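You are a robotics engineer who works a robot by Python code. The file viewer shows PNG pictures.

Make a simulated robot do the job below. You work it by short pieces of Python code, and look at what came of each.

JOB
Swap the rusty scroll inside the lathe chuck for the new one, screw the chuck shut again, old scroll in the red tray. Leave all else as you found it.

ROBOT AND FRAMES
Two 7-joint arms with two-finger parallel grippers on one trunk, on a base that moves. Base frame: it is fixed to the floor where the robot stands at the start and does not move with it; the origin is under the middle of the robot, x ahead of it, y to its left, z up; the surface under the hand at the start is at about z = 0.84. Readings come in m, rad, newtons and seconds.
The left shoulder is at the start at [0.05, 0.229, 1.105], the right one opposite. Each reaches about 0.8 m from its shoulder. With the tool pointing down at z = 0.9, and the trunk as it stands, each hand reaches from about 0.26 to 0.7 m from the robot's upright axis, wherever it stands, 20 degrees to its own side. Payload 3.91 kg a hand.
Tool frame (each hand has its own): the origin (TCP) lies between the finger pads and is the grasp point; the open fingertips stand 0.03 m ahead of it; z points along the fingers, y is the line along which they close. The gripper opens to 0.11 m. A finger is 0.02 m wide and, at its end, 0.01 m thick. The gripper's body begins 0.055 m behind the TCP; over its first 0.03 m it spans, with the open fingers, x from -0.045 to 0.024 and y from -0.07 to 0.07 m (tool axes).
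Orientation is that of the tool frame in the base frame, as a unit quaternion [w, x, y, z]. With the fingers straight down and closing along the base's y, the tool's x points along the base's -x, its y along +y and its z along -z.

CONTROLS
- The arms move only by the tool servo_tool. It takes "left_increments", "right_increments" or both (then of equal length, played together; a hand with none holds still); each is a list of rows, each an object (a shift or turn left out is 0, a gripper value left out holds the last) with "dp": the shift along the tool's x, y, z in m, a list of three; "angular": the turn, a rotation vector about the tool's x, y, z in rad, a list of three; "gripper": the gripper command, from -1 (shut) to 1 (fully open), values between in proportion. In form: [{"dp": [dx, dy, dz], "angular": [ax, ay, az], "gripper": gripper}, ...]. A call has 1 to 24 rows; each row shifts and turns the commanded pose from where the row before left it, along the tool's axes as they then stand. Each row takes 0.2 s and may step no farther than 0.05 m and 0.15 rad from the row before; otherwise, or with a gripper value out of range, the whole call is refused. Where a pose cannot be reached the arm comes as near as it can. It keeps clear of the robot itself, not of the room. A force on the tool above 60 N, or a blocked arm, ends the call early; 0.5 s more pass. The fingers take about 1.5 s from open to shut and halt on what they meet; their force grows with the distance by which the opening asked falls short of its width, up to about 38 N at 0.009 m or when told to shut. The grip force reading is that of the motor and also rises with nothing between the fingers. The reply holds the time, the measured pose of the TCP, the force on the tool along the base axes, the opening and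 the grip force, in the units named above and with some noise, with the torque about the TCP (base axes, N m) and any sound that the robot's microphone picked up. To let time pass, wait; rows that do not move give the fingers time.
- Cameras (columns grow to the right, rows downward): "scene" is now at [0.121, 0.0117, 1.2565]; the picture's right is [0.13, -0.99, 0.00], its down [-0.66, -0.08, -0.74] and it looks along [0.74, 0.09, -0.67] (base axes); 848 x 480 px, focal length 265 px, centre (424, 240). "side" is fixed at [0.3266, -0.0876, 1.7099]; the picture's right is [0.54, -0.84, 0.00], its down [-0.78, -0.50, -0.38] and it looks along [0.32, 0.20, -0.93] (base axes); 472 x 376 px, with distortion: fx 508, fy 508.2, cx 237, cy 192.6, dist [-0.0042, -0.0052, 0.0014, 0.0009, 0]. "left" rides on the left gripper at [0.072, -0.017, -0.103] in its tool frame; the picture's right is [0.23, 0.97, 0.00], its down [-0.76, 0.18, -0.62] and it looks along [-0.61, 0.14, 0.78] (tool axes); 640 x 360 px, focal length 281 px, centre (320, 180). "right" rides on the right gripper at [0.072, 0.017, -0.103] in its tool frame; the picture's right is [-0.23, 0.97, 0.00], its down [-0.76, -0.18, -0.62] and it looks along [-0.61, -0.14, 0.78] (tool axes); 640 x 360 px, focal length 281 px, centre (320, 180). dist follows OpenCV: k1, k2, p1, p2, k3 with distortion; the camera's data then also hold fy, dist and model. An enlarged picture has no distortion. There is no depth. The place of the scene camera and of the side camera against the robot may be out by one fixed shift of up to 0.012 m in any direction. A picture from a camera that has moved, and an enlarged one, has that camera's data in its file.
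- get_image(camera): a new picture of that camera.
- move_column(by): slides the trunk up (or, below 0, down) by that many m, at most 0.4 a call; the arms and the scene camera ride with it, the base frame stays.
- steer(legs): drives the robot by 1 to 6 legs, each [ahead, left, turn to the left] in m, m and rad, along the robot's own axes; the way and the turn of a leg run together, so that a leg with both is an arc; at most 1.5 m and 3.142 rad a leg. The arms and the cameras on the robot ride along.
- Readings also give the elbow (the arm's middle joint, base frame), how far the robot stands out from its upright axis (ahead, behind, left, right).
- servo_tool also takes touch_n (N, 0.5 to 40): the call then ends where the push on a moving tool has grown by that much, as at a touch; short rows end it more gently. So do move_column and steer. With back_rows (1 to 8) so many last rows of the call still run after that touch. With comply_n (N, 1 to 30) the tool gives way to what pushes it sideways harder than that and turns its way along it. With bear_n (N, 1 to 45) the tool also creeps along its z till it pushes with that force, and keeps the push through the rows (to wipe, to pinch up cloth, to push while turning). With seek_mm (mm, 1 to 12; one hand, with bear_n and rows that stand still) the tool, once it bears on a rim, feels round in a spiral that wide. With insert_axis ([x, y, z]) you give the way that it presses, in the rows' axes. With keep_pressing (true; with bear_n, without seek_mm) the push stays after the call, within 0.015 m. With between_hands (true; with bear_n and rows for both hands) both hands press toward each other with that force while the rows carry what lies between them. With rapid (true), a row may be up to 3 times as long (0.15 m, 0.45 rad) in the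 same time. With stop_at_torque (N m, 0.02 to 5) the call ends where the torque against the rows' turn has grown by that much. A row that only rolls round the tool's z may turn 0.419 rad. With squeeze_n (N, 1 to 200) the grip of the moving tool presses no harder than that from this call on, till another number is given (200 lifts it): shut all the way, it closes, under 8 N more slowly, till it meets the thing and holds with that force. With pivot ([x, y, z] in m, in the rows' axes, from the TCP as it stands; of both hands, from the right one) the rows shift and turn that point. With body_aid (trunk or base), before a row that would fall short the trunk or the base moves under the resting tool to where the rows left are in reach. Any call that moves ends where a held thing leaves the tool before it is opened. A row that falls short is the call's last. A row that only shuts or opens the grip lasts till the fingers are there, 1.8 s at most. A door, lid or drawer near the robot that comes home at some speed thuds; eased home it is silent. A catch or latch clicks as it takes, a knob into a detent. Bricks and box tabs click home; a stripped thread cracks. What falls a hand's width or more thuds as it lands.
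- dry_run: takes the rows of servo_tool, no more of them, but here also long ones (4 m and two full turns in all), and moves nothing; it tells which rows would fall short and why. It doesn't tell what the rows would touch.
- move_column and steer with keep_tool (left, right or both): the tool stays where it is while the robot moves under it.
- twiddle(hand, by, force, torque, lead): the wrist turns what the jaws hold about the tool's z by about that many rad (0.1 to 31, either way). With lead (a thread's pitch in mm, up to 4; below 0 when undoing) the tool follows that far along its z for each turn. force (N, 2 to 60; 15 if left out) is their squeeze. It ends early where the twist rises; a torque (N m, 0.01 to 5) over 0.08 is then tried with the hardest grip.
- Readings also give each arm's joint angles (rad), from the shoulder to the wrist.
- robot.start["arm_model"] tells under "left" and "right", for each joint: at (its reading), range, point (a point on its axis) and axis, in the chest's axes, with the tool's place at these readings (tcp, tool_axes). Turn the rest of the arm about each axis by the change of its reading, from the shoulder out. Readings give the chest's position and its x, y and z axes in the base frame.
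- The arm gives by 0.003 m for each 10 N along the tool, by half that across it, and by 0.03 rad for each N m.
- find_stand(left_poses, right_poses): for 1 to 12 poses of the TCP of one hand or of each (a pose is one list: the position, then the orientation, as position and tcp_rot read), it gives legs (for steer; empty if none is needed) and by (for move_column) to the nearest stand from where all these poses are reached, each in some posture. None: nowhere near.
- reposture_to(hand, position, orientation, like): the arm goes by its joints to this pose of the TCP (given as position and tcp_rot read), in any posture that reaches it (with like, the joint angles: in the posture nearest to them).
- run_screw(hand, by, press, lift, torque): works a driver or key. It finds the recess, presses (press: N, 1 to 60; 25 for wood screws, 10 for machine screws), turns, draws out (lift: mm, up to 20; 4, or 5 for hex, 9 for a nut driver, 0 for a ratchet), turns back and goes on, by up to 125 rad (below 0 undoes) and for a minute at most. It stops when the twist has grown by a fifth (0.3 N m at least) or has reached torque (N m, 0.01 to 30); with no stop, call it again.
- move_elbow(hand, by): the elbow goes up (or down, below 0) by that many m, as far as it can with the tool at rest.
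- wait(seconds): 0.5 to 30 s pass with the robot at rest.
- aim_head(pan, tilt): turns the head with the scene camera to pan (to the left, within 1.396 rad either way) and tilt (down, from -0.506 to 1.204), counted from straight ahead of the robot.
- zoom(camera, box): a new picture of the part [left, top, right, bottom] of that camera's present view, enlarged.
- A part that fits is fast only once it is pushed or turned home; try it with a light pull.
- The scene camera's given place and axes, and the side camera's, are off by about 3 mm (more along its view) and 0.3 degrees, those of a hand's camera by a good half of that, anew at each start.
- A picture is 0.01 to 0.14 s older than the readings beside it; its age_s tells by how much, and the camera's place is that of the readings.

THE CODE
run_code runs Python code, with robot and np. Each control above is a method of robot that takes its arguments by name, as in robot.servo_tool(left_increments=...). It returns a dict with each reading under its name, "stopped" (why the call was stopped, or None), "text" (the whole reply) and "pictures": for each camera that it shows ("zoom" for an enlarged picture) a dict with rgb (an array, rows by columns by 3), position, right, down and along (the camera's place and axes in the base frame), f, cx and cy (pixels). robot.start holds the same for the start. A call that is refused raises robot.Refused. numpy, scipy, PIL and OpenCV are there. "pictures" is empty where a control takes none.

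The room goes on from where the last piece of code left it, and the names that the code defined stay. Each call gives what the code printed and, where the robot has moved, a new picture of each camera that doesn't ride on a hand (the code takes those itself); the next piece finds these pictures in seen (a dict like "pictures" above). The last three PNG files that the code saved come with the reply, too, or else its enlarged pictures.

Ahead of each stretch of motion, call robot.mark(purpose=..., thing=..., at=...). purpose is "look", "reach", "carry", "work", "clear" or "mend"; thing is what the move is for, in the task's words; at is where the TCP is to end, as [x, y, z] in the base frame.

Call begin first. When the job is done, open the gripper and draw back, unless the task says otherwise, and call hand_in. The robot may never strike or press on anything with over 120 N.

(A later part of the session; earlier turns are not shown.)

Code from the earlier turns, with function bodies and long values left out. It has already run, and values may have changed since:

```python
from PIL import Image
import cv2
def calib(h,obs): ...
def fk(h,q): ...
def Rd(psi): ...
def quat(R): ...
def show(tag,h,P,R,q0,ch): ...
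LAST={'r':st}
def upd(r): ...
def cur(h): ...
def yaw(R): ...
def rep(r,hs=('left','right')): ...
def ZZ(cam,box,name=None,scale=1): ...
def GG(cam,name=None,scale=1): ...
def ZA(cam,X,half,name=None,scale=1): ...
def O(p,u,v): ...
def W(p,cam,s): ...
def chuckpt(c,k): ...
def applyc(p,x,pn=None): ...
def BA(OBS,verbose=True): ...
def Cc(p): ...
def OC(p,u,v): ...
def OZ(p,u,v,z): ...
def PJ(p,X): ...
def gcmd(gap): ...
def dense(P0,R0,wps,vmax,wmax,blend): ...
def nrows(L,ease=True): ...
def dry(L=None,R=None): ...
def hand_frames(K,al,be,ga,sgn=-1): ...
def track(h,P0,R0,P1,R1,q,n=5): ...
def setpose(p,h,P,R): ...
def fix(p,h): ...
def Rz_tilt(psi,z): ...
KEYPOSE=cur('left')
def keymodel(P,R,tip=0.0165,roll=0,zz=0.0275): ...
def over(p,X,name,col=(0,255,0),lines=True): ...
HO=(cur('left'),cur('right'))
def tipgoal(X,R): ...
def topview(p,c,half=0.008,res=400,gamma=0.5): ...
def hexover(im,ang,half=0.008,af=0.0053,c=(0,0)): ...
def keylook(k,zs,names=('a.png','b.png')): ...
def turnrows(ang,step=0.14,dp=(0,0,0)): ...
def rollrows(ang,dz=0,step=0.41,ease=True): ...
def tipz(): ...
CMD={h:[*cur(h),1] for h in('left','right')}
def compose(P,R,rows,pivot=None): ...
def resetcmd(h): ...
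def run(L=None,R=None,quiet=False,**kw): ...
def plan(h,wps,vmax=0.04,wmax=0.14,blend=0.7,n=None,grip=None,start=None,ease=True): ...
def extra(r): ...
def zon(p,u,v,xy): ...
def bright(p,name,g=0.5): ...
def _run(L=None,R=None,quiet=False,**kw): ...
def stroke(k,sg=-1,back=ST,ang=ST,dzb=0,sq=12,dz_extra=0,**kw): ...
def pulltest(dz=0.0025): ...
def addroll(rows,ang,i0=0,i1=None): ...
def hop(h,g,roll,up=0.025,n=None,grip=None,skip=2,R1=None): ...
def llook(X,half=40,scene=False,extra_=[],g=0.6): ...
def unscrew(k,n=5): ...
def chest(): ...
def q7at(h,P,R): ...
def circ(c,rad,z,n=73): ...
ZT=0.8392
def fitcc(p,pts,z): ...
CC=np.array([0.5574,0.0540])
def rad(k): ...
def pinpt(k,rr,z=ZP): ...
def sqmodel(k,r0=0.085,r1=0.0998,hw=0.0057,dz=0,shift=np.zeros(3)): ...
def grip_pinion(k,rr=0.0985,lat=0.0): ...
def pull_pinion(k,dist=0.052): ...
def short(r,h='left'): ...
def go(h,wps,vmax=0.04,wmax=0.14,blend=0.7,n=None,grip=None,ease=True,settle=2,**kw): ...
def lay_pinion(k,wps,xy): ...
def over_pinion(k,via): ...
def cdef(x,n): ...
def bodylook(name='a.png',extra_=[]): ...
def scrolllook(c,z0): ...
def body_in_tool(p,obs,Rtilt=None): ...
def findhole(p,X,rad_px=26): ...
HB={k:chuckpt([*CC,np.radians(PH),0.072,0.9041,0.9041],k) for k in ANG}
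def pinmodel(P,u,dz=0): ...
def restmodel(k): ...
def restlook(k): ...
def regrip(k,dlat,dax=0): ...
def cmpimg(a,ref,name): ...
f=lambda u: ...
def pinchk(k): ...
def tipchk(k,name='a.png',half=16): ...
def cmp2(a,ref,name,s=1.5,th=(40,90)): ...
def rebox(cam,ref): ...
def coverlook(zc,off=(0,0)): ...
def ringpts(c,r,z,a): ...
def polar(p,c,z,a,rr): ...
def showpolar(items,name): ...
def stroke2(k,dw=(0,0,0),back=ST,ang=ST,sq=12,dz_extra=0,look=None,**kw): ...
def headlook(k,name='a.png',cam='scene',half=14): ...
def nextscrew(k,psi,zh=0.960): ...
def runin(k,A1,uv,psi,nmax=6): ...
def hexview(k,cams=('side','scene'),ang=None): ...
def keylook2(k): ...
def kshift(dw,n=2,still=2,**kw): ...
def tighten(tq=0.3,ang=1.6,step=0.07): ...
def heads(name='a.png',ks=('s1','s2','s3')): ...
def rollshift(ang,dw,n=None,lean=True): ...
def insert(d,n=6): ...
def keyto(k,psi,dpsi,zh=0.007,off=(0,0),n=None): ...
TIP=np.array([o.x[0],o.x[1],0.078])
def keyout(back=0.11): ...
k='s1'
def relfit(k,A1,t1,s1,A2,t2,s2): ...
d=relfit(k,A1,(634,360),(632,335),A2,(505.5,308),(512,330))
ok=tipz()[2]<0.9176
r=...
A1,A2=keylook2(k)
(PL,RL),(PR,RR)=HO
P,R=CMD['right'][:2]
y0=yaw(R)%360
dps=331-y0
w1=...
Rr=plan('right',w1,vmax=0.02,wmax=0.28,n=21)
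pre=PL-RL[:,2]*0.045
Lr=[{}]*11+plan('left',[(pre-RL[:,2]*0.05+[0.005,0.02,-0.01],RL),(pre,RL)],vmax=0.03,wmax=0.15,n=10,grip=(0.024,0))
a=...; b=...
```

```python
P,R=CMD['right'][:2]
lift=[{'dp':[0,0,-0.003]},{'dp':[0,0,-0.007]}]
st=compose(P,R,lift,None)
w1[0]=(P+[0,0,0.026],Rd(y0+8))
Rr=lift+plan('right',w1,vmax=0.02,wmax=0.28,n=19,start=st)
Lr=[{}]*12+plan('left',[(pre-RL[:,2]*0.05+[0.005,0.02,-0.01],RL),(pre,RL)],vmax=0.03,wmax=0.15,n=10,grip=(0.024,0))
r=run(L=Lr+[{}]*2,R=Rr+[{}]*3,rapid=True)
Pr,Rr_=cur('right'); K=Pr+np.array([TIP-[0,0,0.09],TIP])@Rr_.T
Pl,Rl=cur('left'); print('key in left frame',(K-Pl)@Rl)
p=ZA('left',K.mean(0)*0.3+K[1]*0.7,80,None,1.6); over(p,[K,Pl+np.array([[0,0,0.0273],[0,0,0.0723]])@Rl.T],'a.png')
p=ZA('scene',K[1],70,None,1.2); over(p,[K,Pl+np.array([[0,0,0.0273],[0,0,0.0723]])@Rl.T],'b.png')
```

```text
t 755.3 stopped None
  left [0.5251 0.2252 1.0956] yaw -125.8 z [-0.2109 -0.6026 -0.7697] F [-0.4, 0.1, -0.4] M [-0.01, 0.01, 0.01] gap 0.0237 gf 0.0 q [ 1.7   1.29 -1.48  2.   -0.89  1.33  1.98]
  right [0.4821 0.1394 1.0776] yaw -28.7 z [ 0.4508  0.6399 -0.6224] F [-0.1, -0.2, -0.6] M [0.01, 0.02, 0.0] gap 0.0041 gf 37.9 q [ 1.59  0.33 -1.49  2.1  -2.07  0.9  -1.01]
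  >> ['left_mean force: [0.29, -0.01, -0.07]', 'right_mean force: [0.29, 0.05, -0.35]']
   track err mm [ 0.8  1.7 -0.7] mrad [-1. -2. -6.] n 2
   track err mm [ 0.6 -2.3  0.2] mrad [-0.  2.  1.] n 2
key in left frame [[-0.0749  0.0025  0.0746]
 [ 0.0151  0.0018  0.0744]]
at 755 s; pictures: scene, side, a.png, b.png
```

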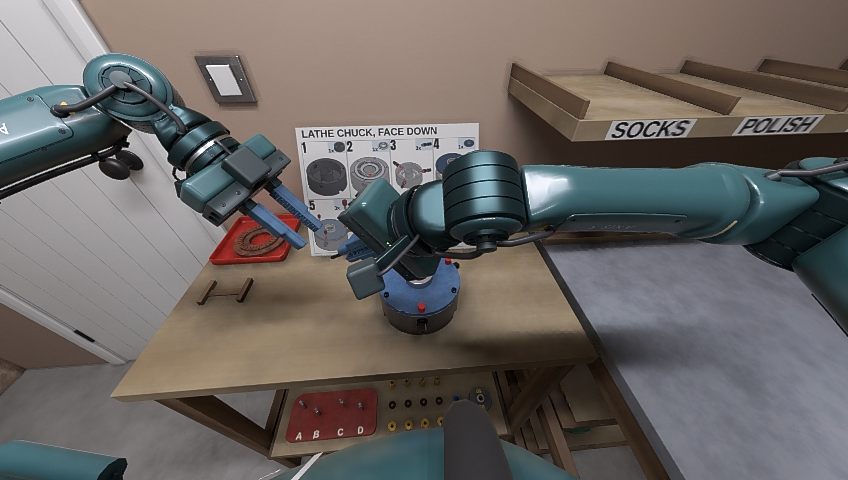

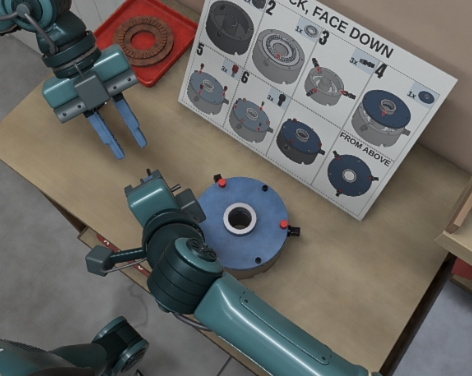

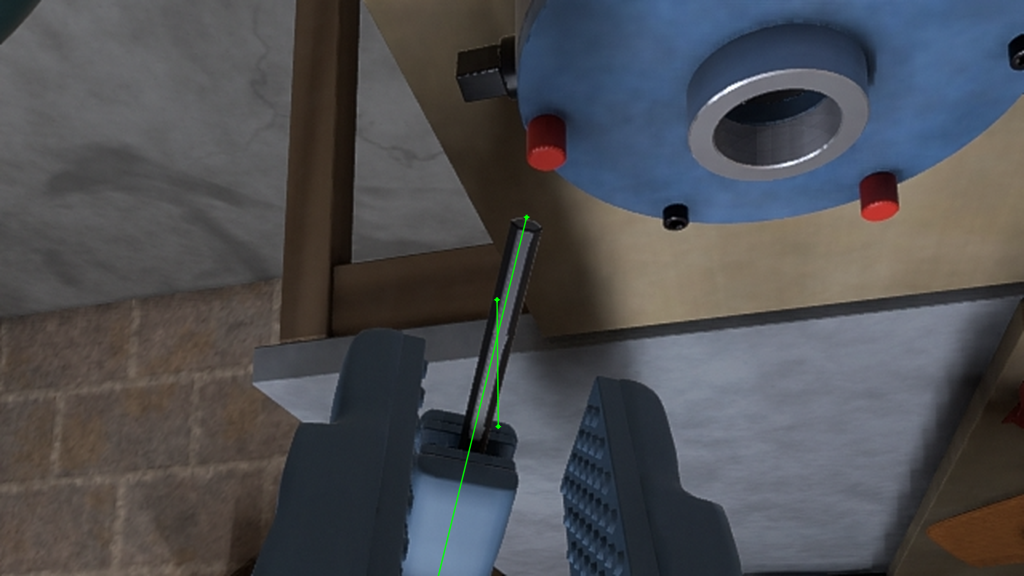

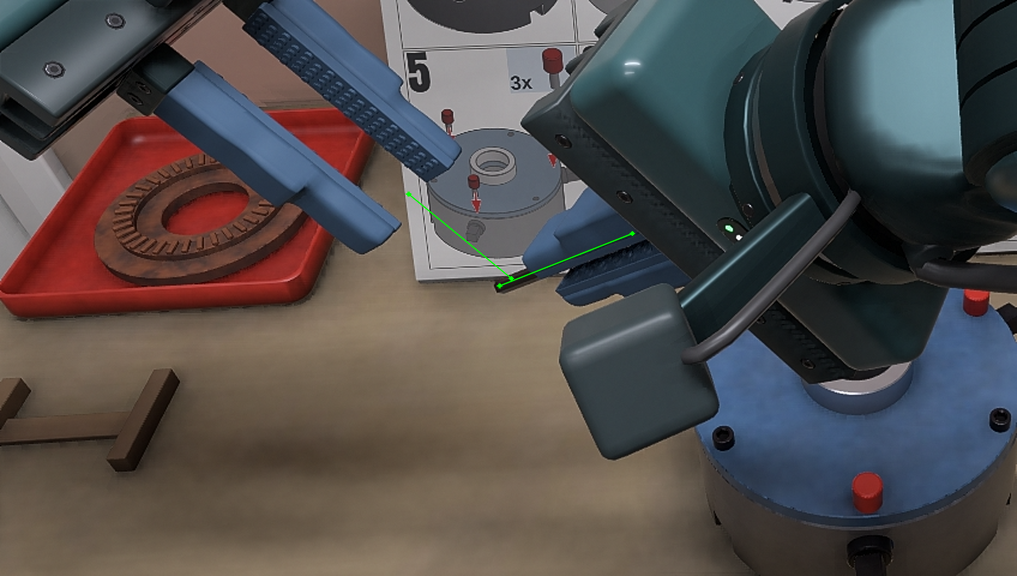

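```python
Pl,Rl=cur('left'); goal=Pl+Rl@np.array([-0.0035,0.0022,0.0744-0.0268])
robot.mark(purpose='reach',thing='hex key',at=[float(x) for x in goal])
resetcmd('left')
r=go('left',[(goal-Rl[:,2]*0.02,Rl),(goal,Rl)],vmax=0.012)
Pl,Rl=cur('left'); Pr,Rr_=cur('right'); K=Pr+np.array([TIP-[0,0,0.05],TIP])@Rr_.T; print('key in left frame',(K-Pl)@Rl)
p=ZA('left',K[1]*0.7+K[0]*0.3,60,None,1.6); over(p,[K],'a.png')
p=ZA('scene',K[1],30,None,1.2); over(p,[K],'b.png')
p=ZA('right',K[1],60,None,1.6); over(p,[K],'c.png')
```

```text
t 757.0 stopped None
  left [0.5145 0.1922 1.0642] yaw -125.8 z [-0.2099 -0.6039 -0.7689] F [-0.7, -1.0, 0.1] M [-0.01, 0.0, 0.0] gap 0.0237 gf 0.0 q [ 1.64  1.23 -1.51  2.06 -0.97  1.2   2.04]
  >> ['left_mean force: [-0.4, -0.27, -0.26]', 'right_mean force: [-0.24, -0.01, -0.01]']
   track err mm [-0.9 -1.   2.7] mrad [-2. -1.  1.] n 1
key in left frame [[-0.0289 -0.0001  0.0279]
 [ 0.0211 -0.0005  0.0278]]
at 757 s; pictures: scene, side, a.png, b.png, c.png
```

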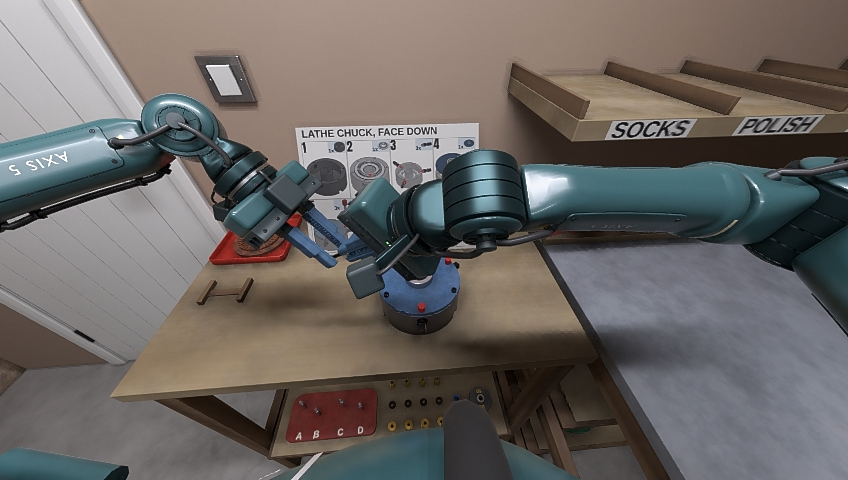

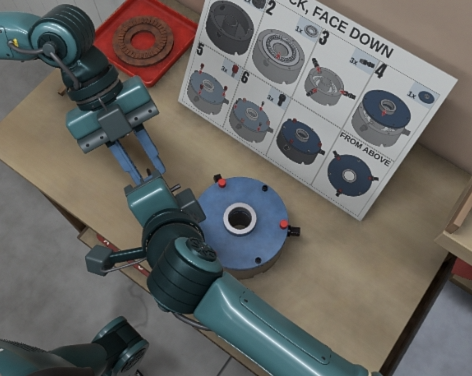

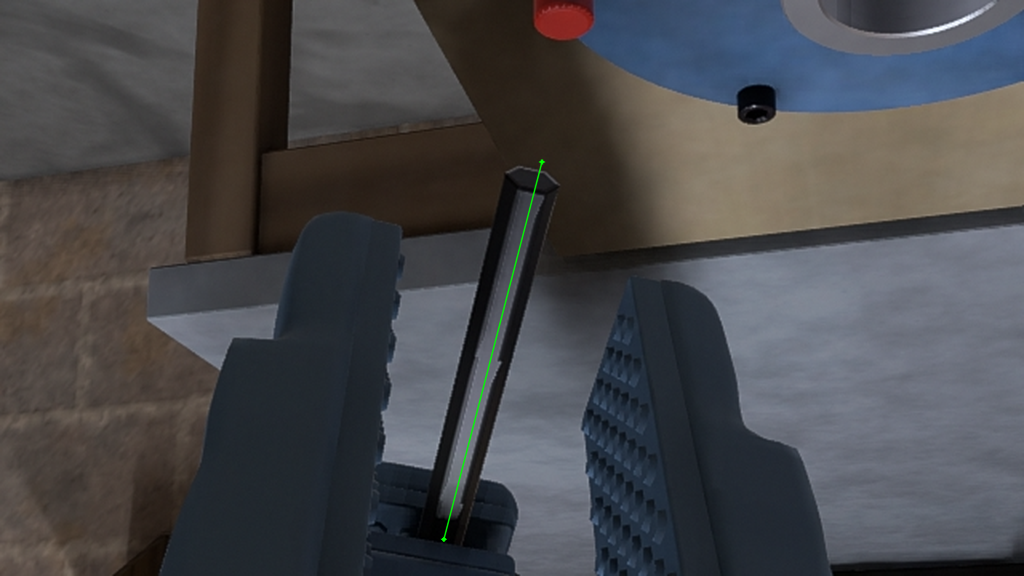

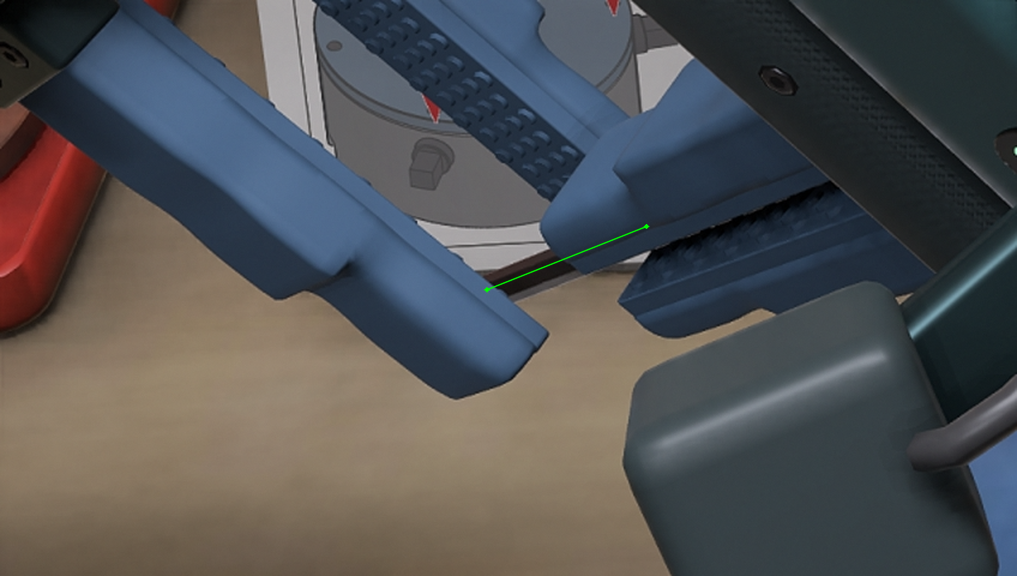

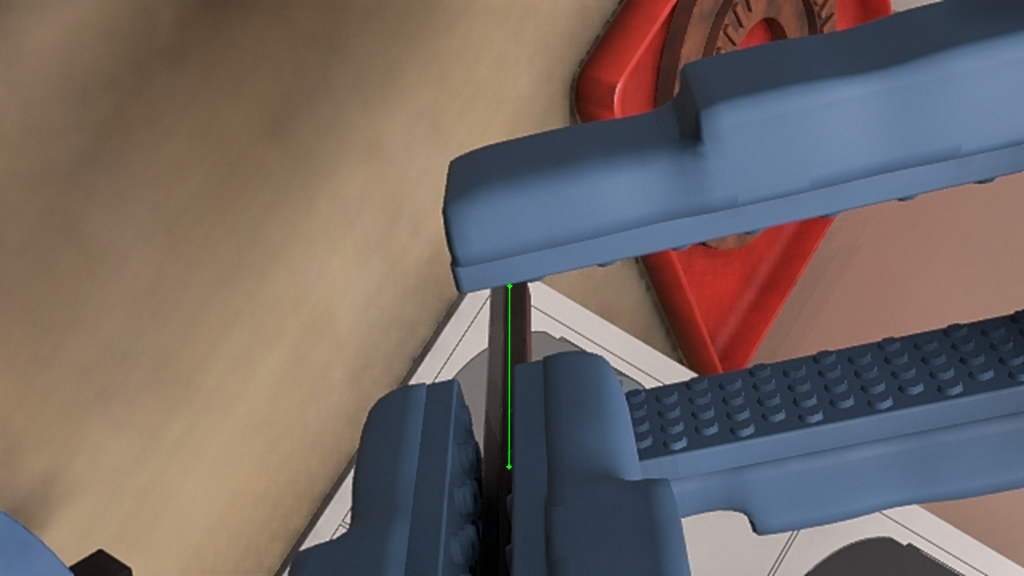

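```python
g=LAST['r']['left_finger_gap']/2
fing=[Pl+np.array([[-0.01,s*g,0.0],[-0.01,s*g,0.03],[0.01,s*g,0.03],[0.01,s*g,0.0]])@Rl.T for s in(1,-1)]
p=ZA('right',K[1],45,None,1.6); over(p,[K]+fing,'a.png')
p=ZA('left',K[1]*0.7+K[0]*0.3,45,None,1.6); over(p,[K]+fing,'b.png')
```

```text
at 757 s; pictures: a.png, b.png
```

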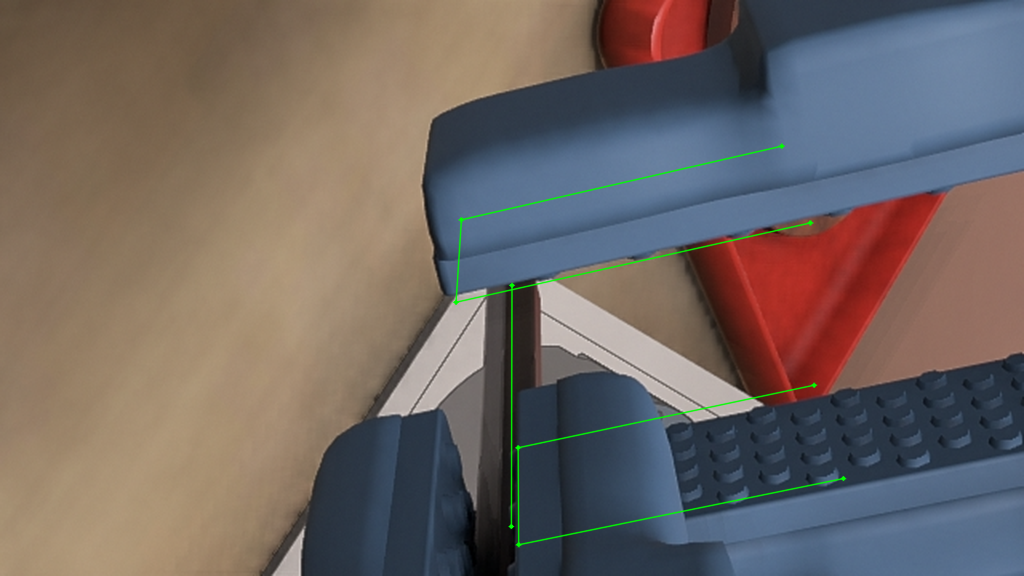

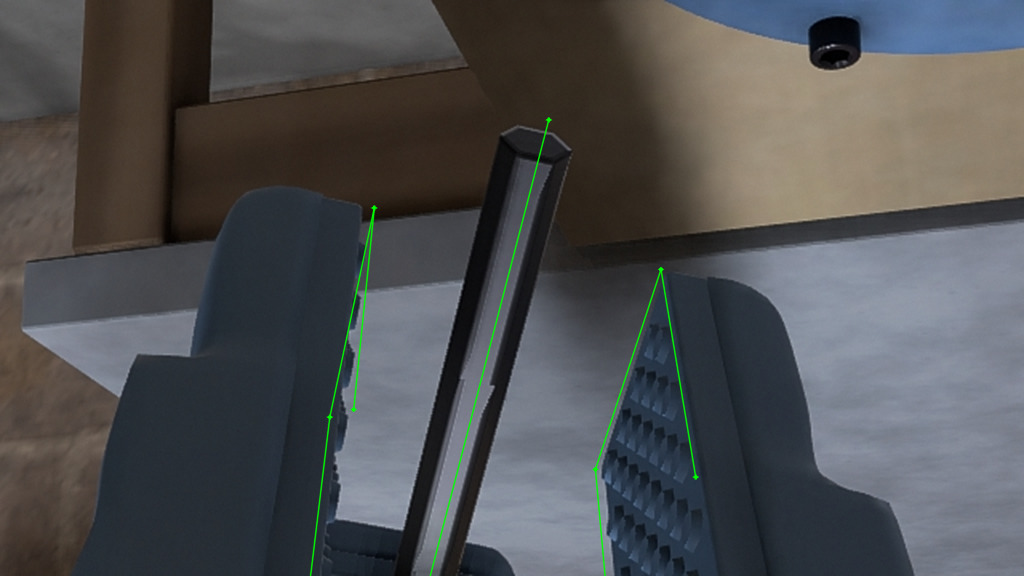

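```python
r=run(L=[{'gripper':-1}],squeeze_n=20,quiet=True); short(r)
assert 0.003<r['left_finger_gap']<0.007
robot.mark(purpose='clear',thing='hex key',at=[float(x) for x in PR-RR[:,2]*0.08])
r=run(R=[{'gripper':gcmd(0.03)}],quiet=True); short(r,'right'); short(r)
p=ZA('left',K[1]*0.2+K[0]*0.8,80,'a.png',1.6)
p=ZA('right',K[0],110,'b.png',1.6)
```

```text
t 758.7  [0.5143 0.1924 1.0641] yaw -125 F [-1.0, -0.2, 0.0] M [0.01, 0.03, 0.04] gap 0.0045 q7 2.039 ['left_mean force: [-0.09, -0.14, -0.11]']
  t 759.5  [0.4825 0.1393 1.078 ] yaw -28 F [-0.4, -0.3, 0.0] M [0.03, 0.0, -0.01] gap 0.0305 q7 -1.026 ['right_mean force: [0.07, -0.27, 0.14]']
  t 759.5  [0.5144 0.1923 1.0641] yaw -126 F [0.6, 0.8, 0.2] M [0.03, 0.02, -0.01] gap 0.0045 q7 2.037 ['left_mean force: [-0.3, -0.1, -0.01]']
at 760 s; pictures: scene, side, a.png, b.png
```

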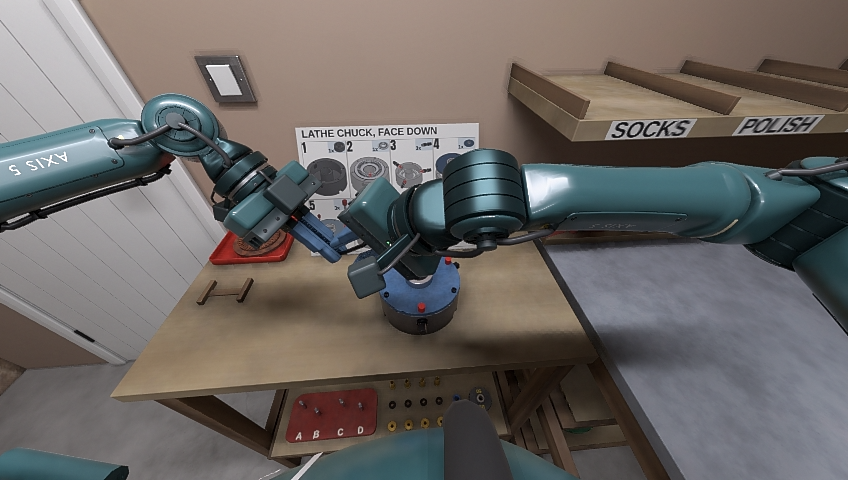

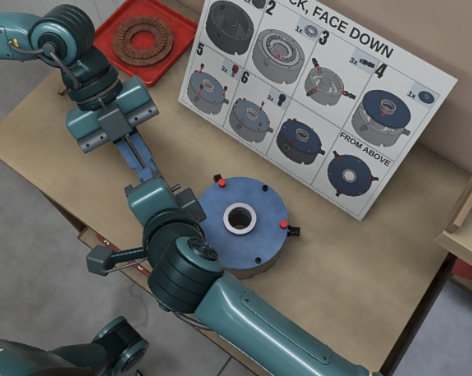

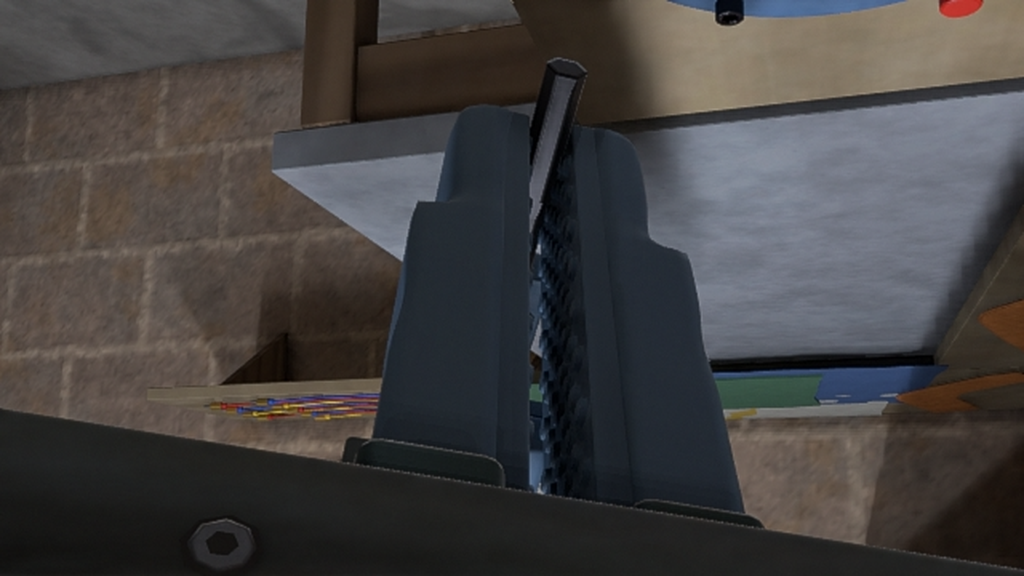

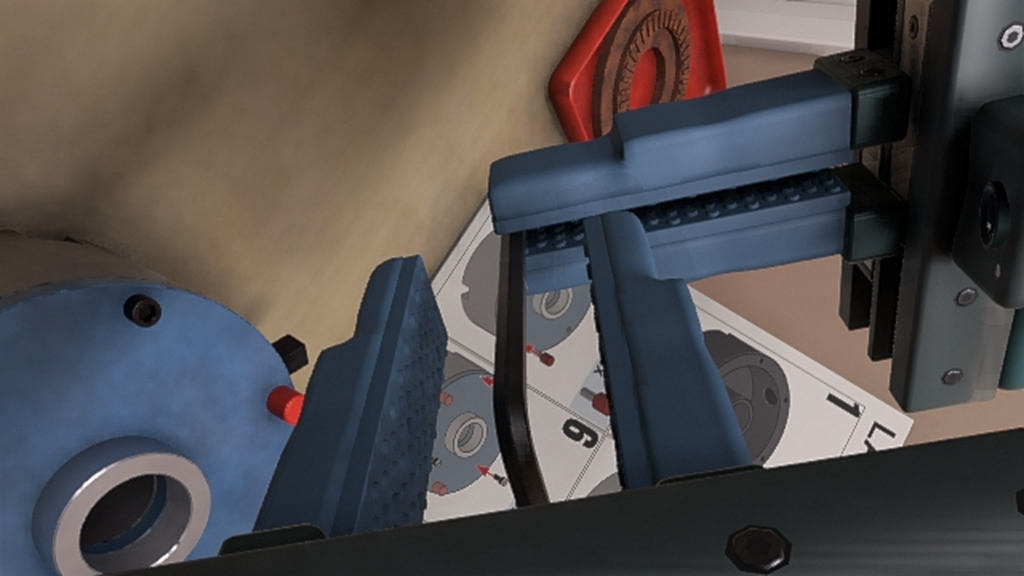

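```python
resetcmd('right'); P,R=CMD['right'][:2]
Rr=plan('right',[(P-R[:,2]*0.06,R),(P-R[:,2]*0.085+[0,-0.005,0],R),(np.array([0.40,-0.17,1.07]),Rd(331))],vmax=0.03,wmax=0.13,blend=0.4,grip=(0.08,0.45))
Pk,Rk_=KEYPOSE; Rk_=Rd(143.4); Pl,Rl=CMD['left'][:2]
robot.mark(purpose='carry',thing='hex key',at=[float(x) for x in Pk])
Lr=[{}]*5+plan('left',[(Pl+[0.008,0.05,0.0],Rl),(np.array([0.537,0.39,0.96]),Rd(155)),(Pk+[0,0,0.04],Rk_),(Pk+[0,0,0.012],Rk_)],vmax=0.035,wmax=0.14)
print(len(Lr),len(Rr))
r=run(L=Lr+[{}]*2,R=Rr)
Pl,Rl=cur('left'); KM=np.array([[0.553,0.4157,ZT+0.0025],[0.479,0.4705,ZT+0.0025],[0.4597,0.444,ZT+0.0025]])
KH=Pl+np.array([[0.019,0,0.027],[-0.073,0,0.027],[-0.073,0.032,0.027]])@Rl.T
p=ZA('scene',KM.mean(0)+[0,0,0.01],36,None,1.3); over(p,[KM,KH],'a.png')
p=ZA('side',KM.mean(0)+[0,0,0.01],45,None,1.6); over(p,[KM,KH],'b.png')
```

```text
22 14
t 764.4 stopped None
  left [0.5371 0.4248 0.8803] yaw 143.8 z [-0.0032  0.0031 -1.    ] F [0.2, 0.2, -0.5] M [-0.01, 0.01, 0.02] gap 0.0045 gf 20.0 q [ 1.32  1.53 -1.63  2.02 -1.72  1.3   0.14]
  right [ 0.3996 -0.1692  1.069 ] yaw -29.4 z [ 0.001   0.0039 -1.    ] F [0.9, 0.4, -1.0] M [-0.01, 0.0, -0.03] gap 0.0799 gf 0.0 q [ 1.81  0.94 -1.51  2.15 -1.31  1.7  -1.66]
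  >> ['left_mean force: [0.57, 0.32, 0.08]', 'right_mean force: [-0.03, 0.28, 0.39]']
   track err mm [-2.5 -1.2 -1.4] mrad [3. 3. 7.] n 2
   track err mm [-0.4  0.8 -1. ] mrad [ 4. -1. -8.] n 1
at 764 s; pictures: scene, side, a.png, b.png
```

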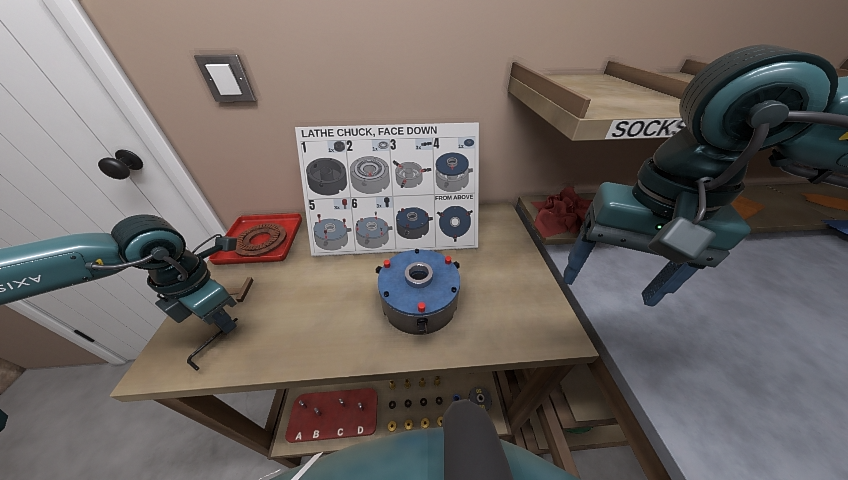

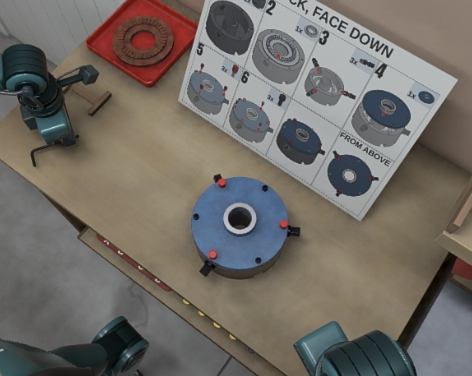

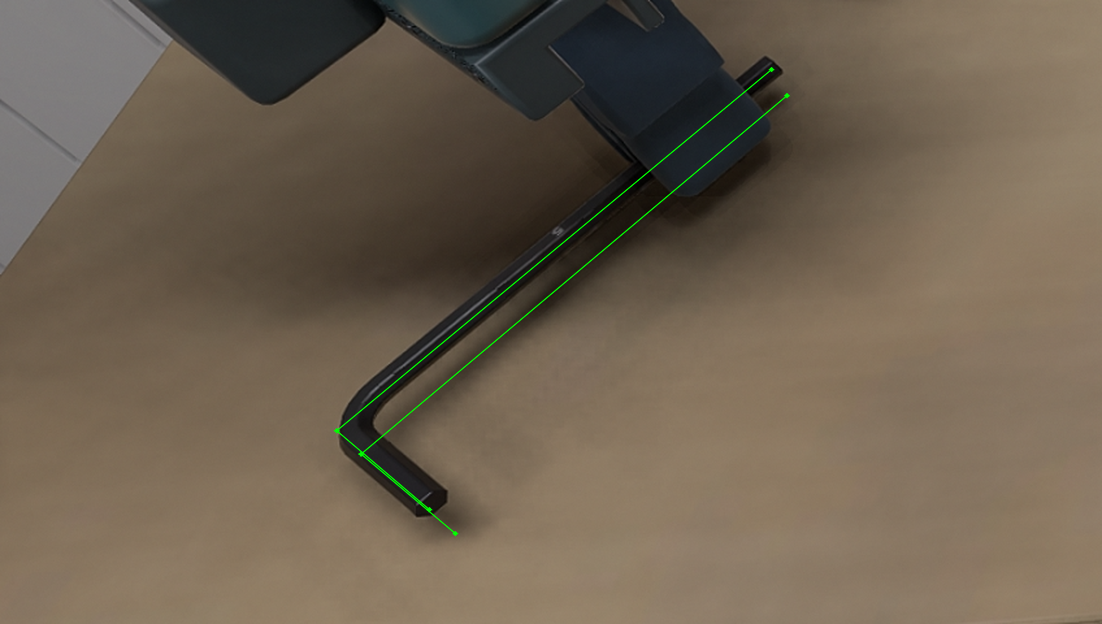

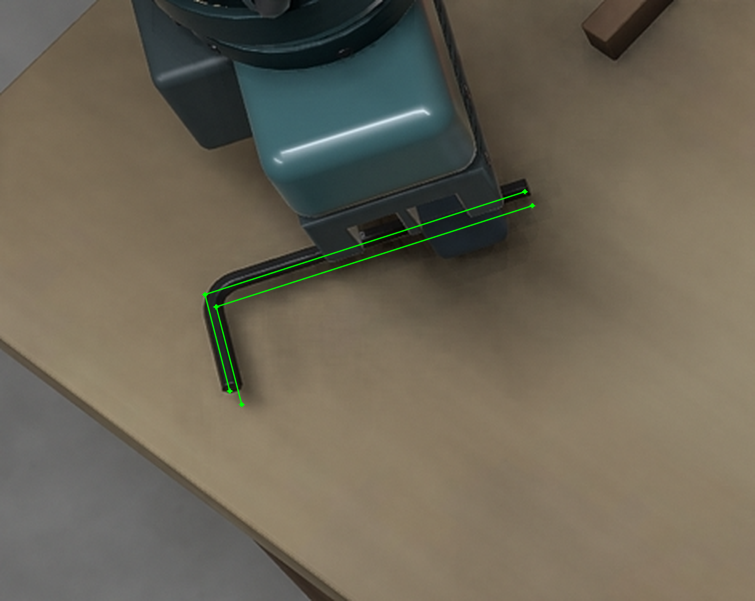

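```python
r=go('left',[(np.array([0.5386,0.4255,0.8696]),Rk_)],vmax=0.004,touch_n=3,settle=0)
robot.mark(purpose='clear',thing='hex key',at=[0.42,0.38,1.05])
r=run(L=[{'gripper':gcmd(0.022)}],quiet=True); short(r)
resetcmd('left'); P,R=CMD['left'][:2]
r=go('left',[(P+[0,0,0.05],R),(np.array([0.42,0.38,1.06]),Rd(165))],vmax=0.035,grip=(0.08,0.4),settle=1)
p=ZA('side',KM.mean(0),60,None,1.6); over(p,[KM],'a.png')
ZA('scene',np.r_[CC,0.90],44,'b.png',1.4)
heads('c.png')
```

```text
t 765.9 stopped None
  left [0.5386 0.4263 0.8706] yaw 143.4 z [-0.0038  0.0013 -1.    ] F [0.0, -0.5, 1.3] M [-0.02, -0.01, -0.01] gap 0.0045 gf 19.6 q [ 1.29  1.52 -1.64  2.   -1.74  1.26  0.13]
   track err mm [0.  0.8 1. ] mrad [ 1.  4. -0.] n 3
  t 766.5  [0.5389 0.4266 0.8706] yaw 143 F [0.1, 2.6, 3.8] M [-0.02, -0.04, -0.01] gap 0.0216 q7 0.127 ['left_mean force: [-0.19, 0.72, 2.43]']
t 768.8 stopped None
  left [0.418  0.3799 1.0576] yaw 165.3 z [ 0.0065  0.0032 -1.    ] F [-0.4, -0.5, 0.8] M [-0.03, -0.02, 0.01] gap 0.0799 gf 0.0 q [ 1.57  1.72 -1.19  2.5  -1.26  1.8   0.81]
   track err mm [-2.  -0.1 -2.4] mrad [ 3. -6.  5.] n 1
at 769 s; pictures: scene, side, a.png, b.png, c.png
```

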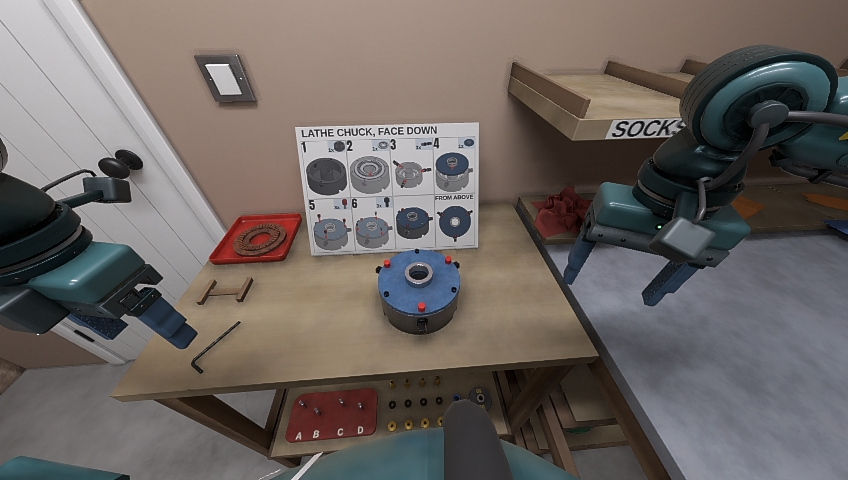

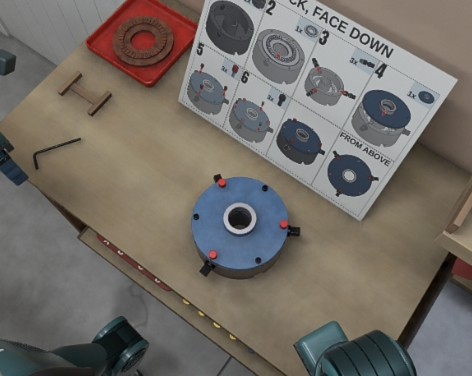

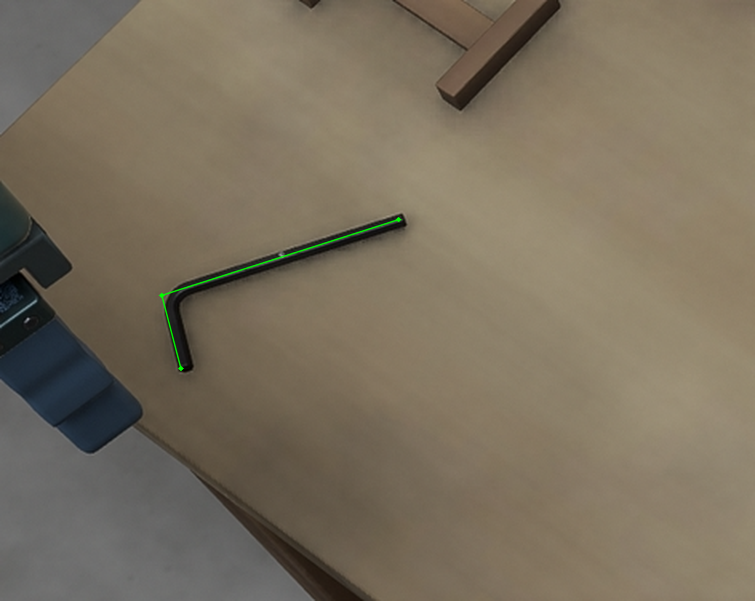

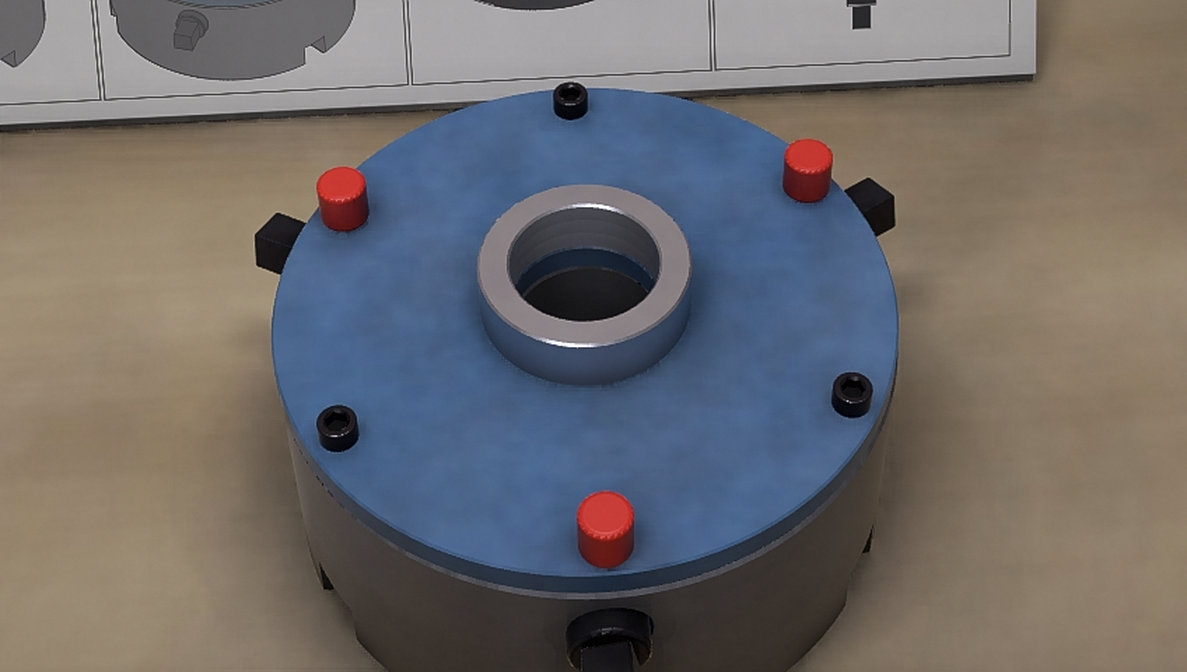

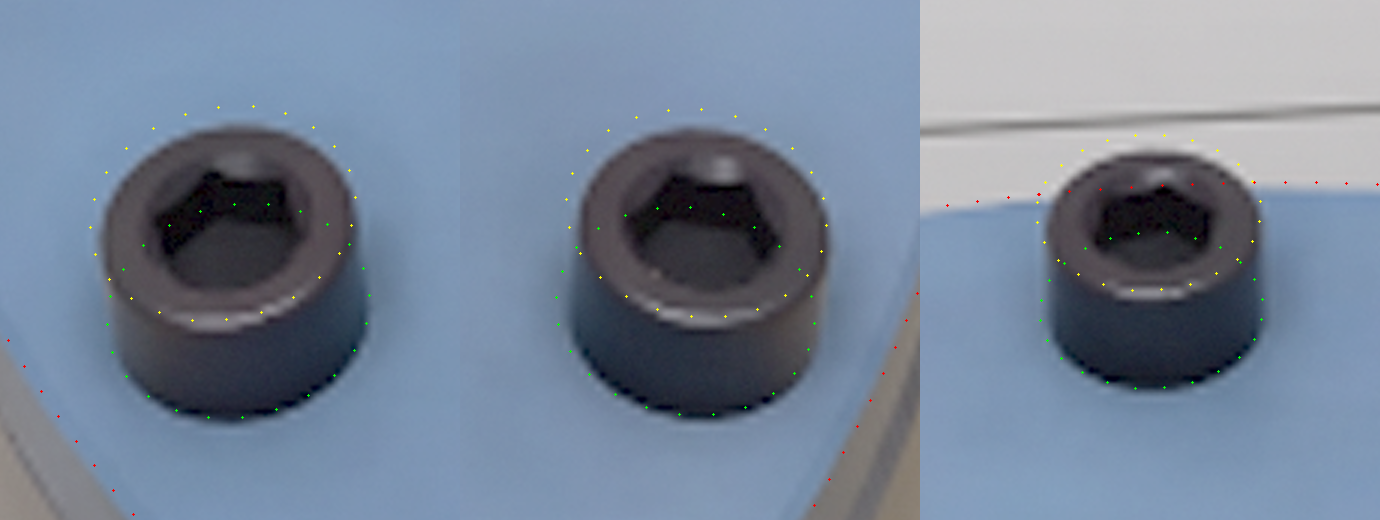

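```python
s0=robot.start['pictures']['side']; s1=GG('side')
im=np.hstack([np.asarray(s0['rgb']),np.asarray(s1['rgb'])]).astype(np.uint8)
Image.fromarray(cv2.resize(im,None,fx=1.6,fy=1.6,interpolation=cv2.INTER_CUBIC)).save('a.png')
ZZ('side',[70,0,220,120],'b.png',1.5)
A=ZA('scene',np.r_[CC,0.90],44,None,1.4)
over(A,[np.array([np.r_[HB[kk][:2],0.925 if kk.startswith('pin') else 0.9181]]) for kk in HB]+[ringpts(HB[kk],0.0065,0.9123,np.linspace(2,4.3,12)) for kk in HB if kk.startswith('pin')],'c.png')
```

```text
at 769 s; pictures: a.png, b.png, c.png
```

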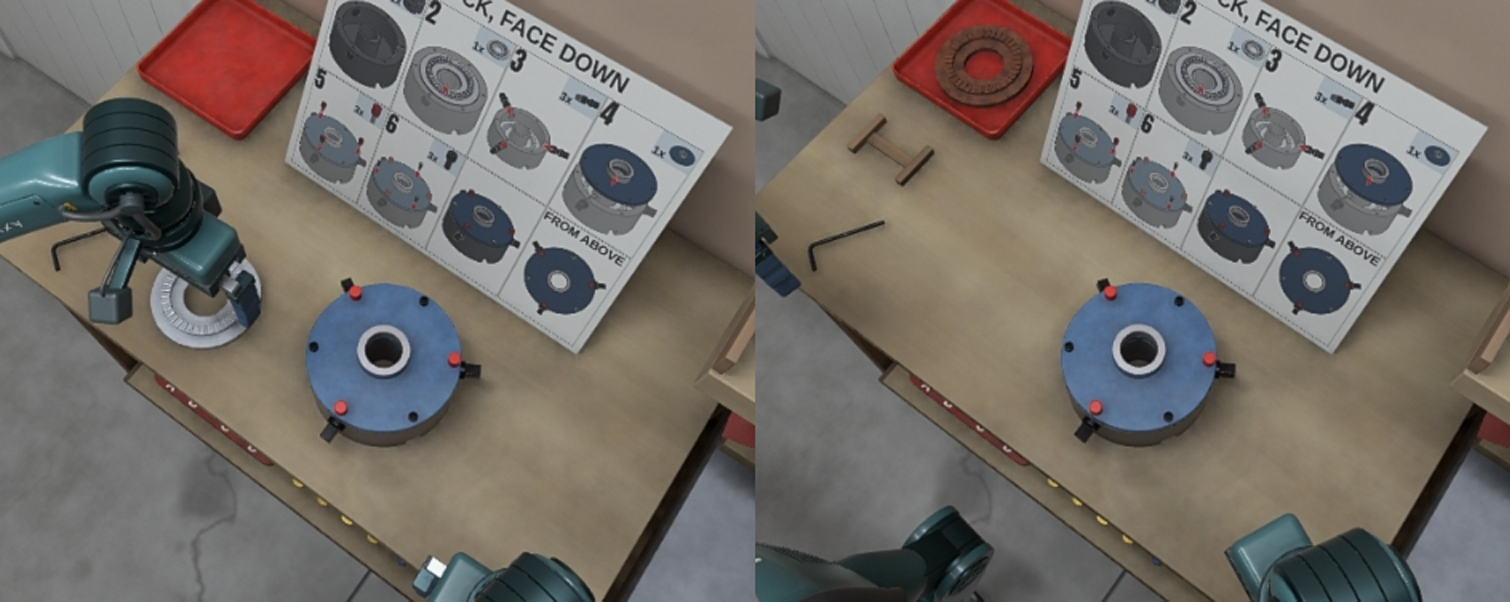

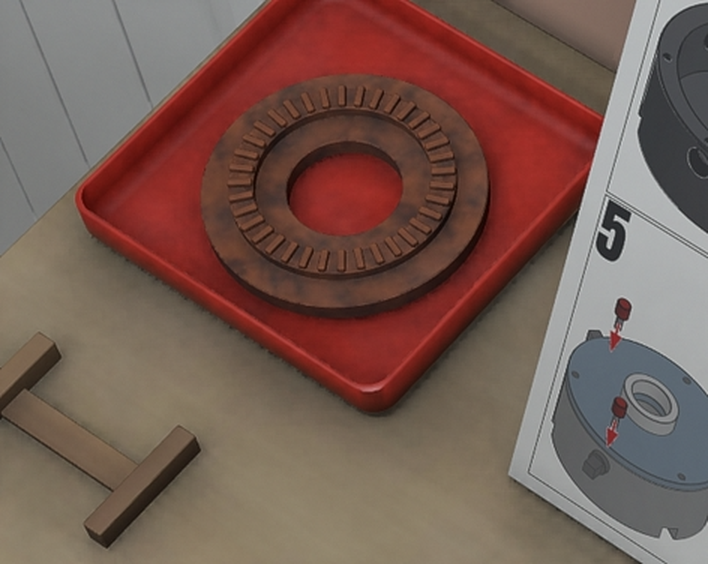

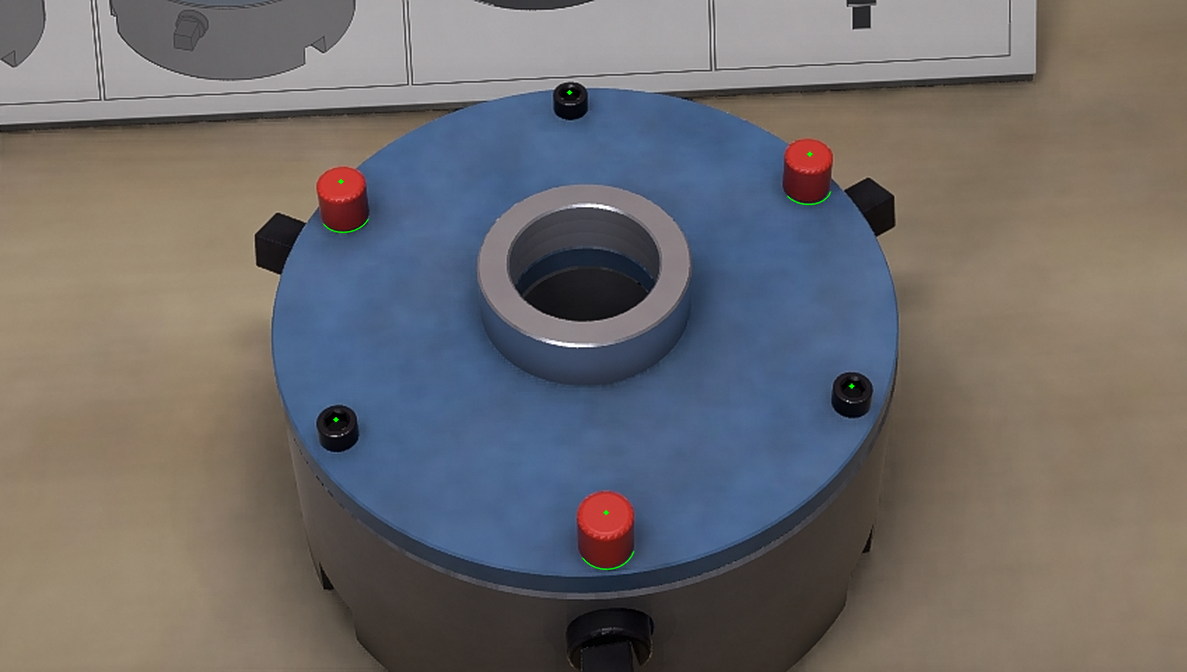

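Request:
hand_in()

```text
Handed in.
```

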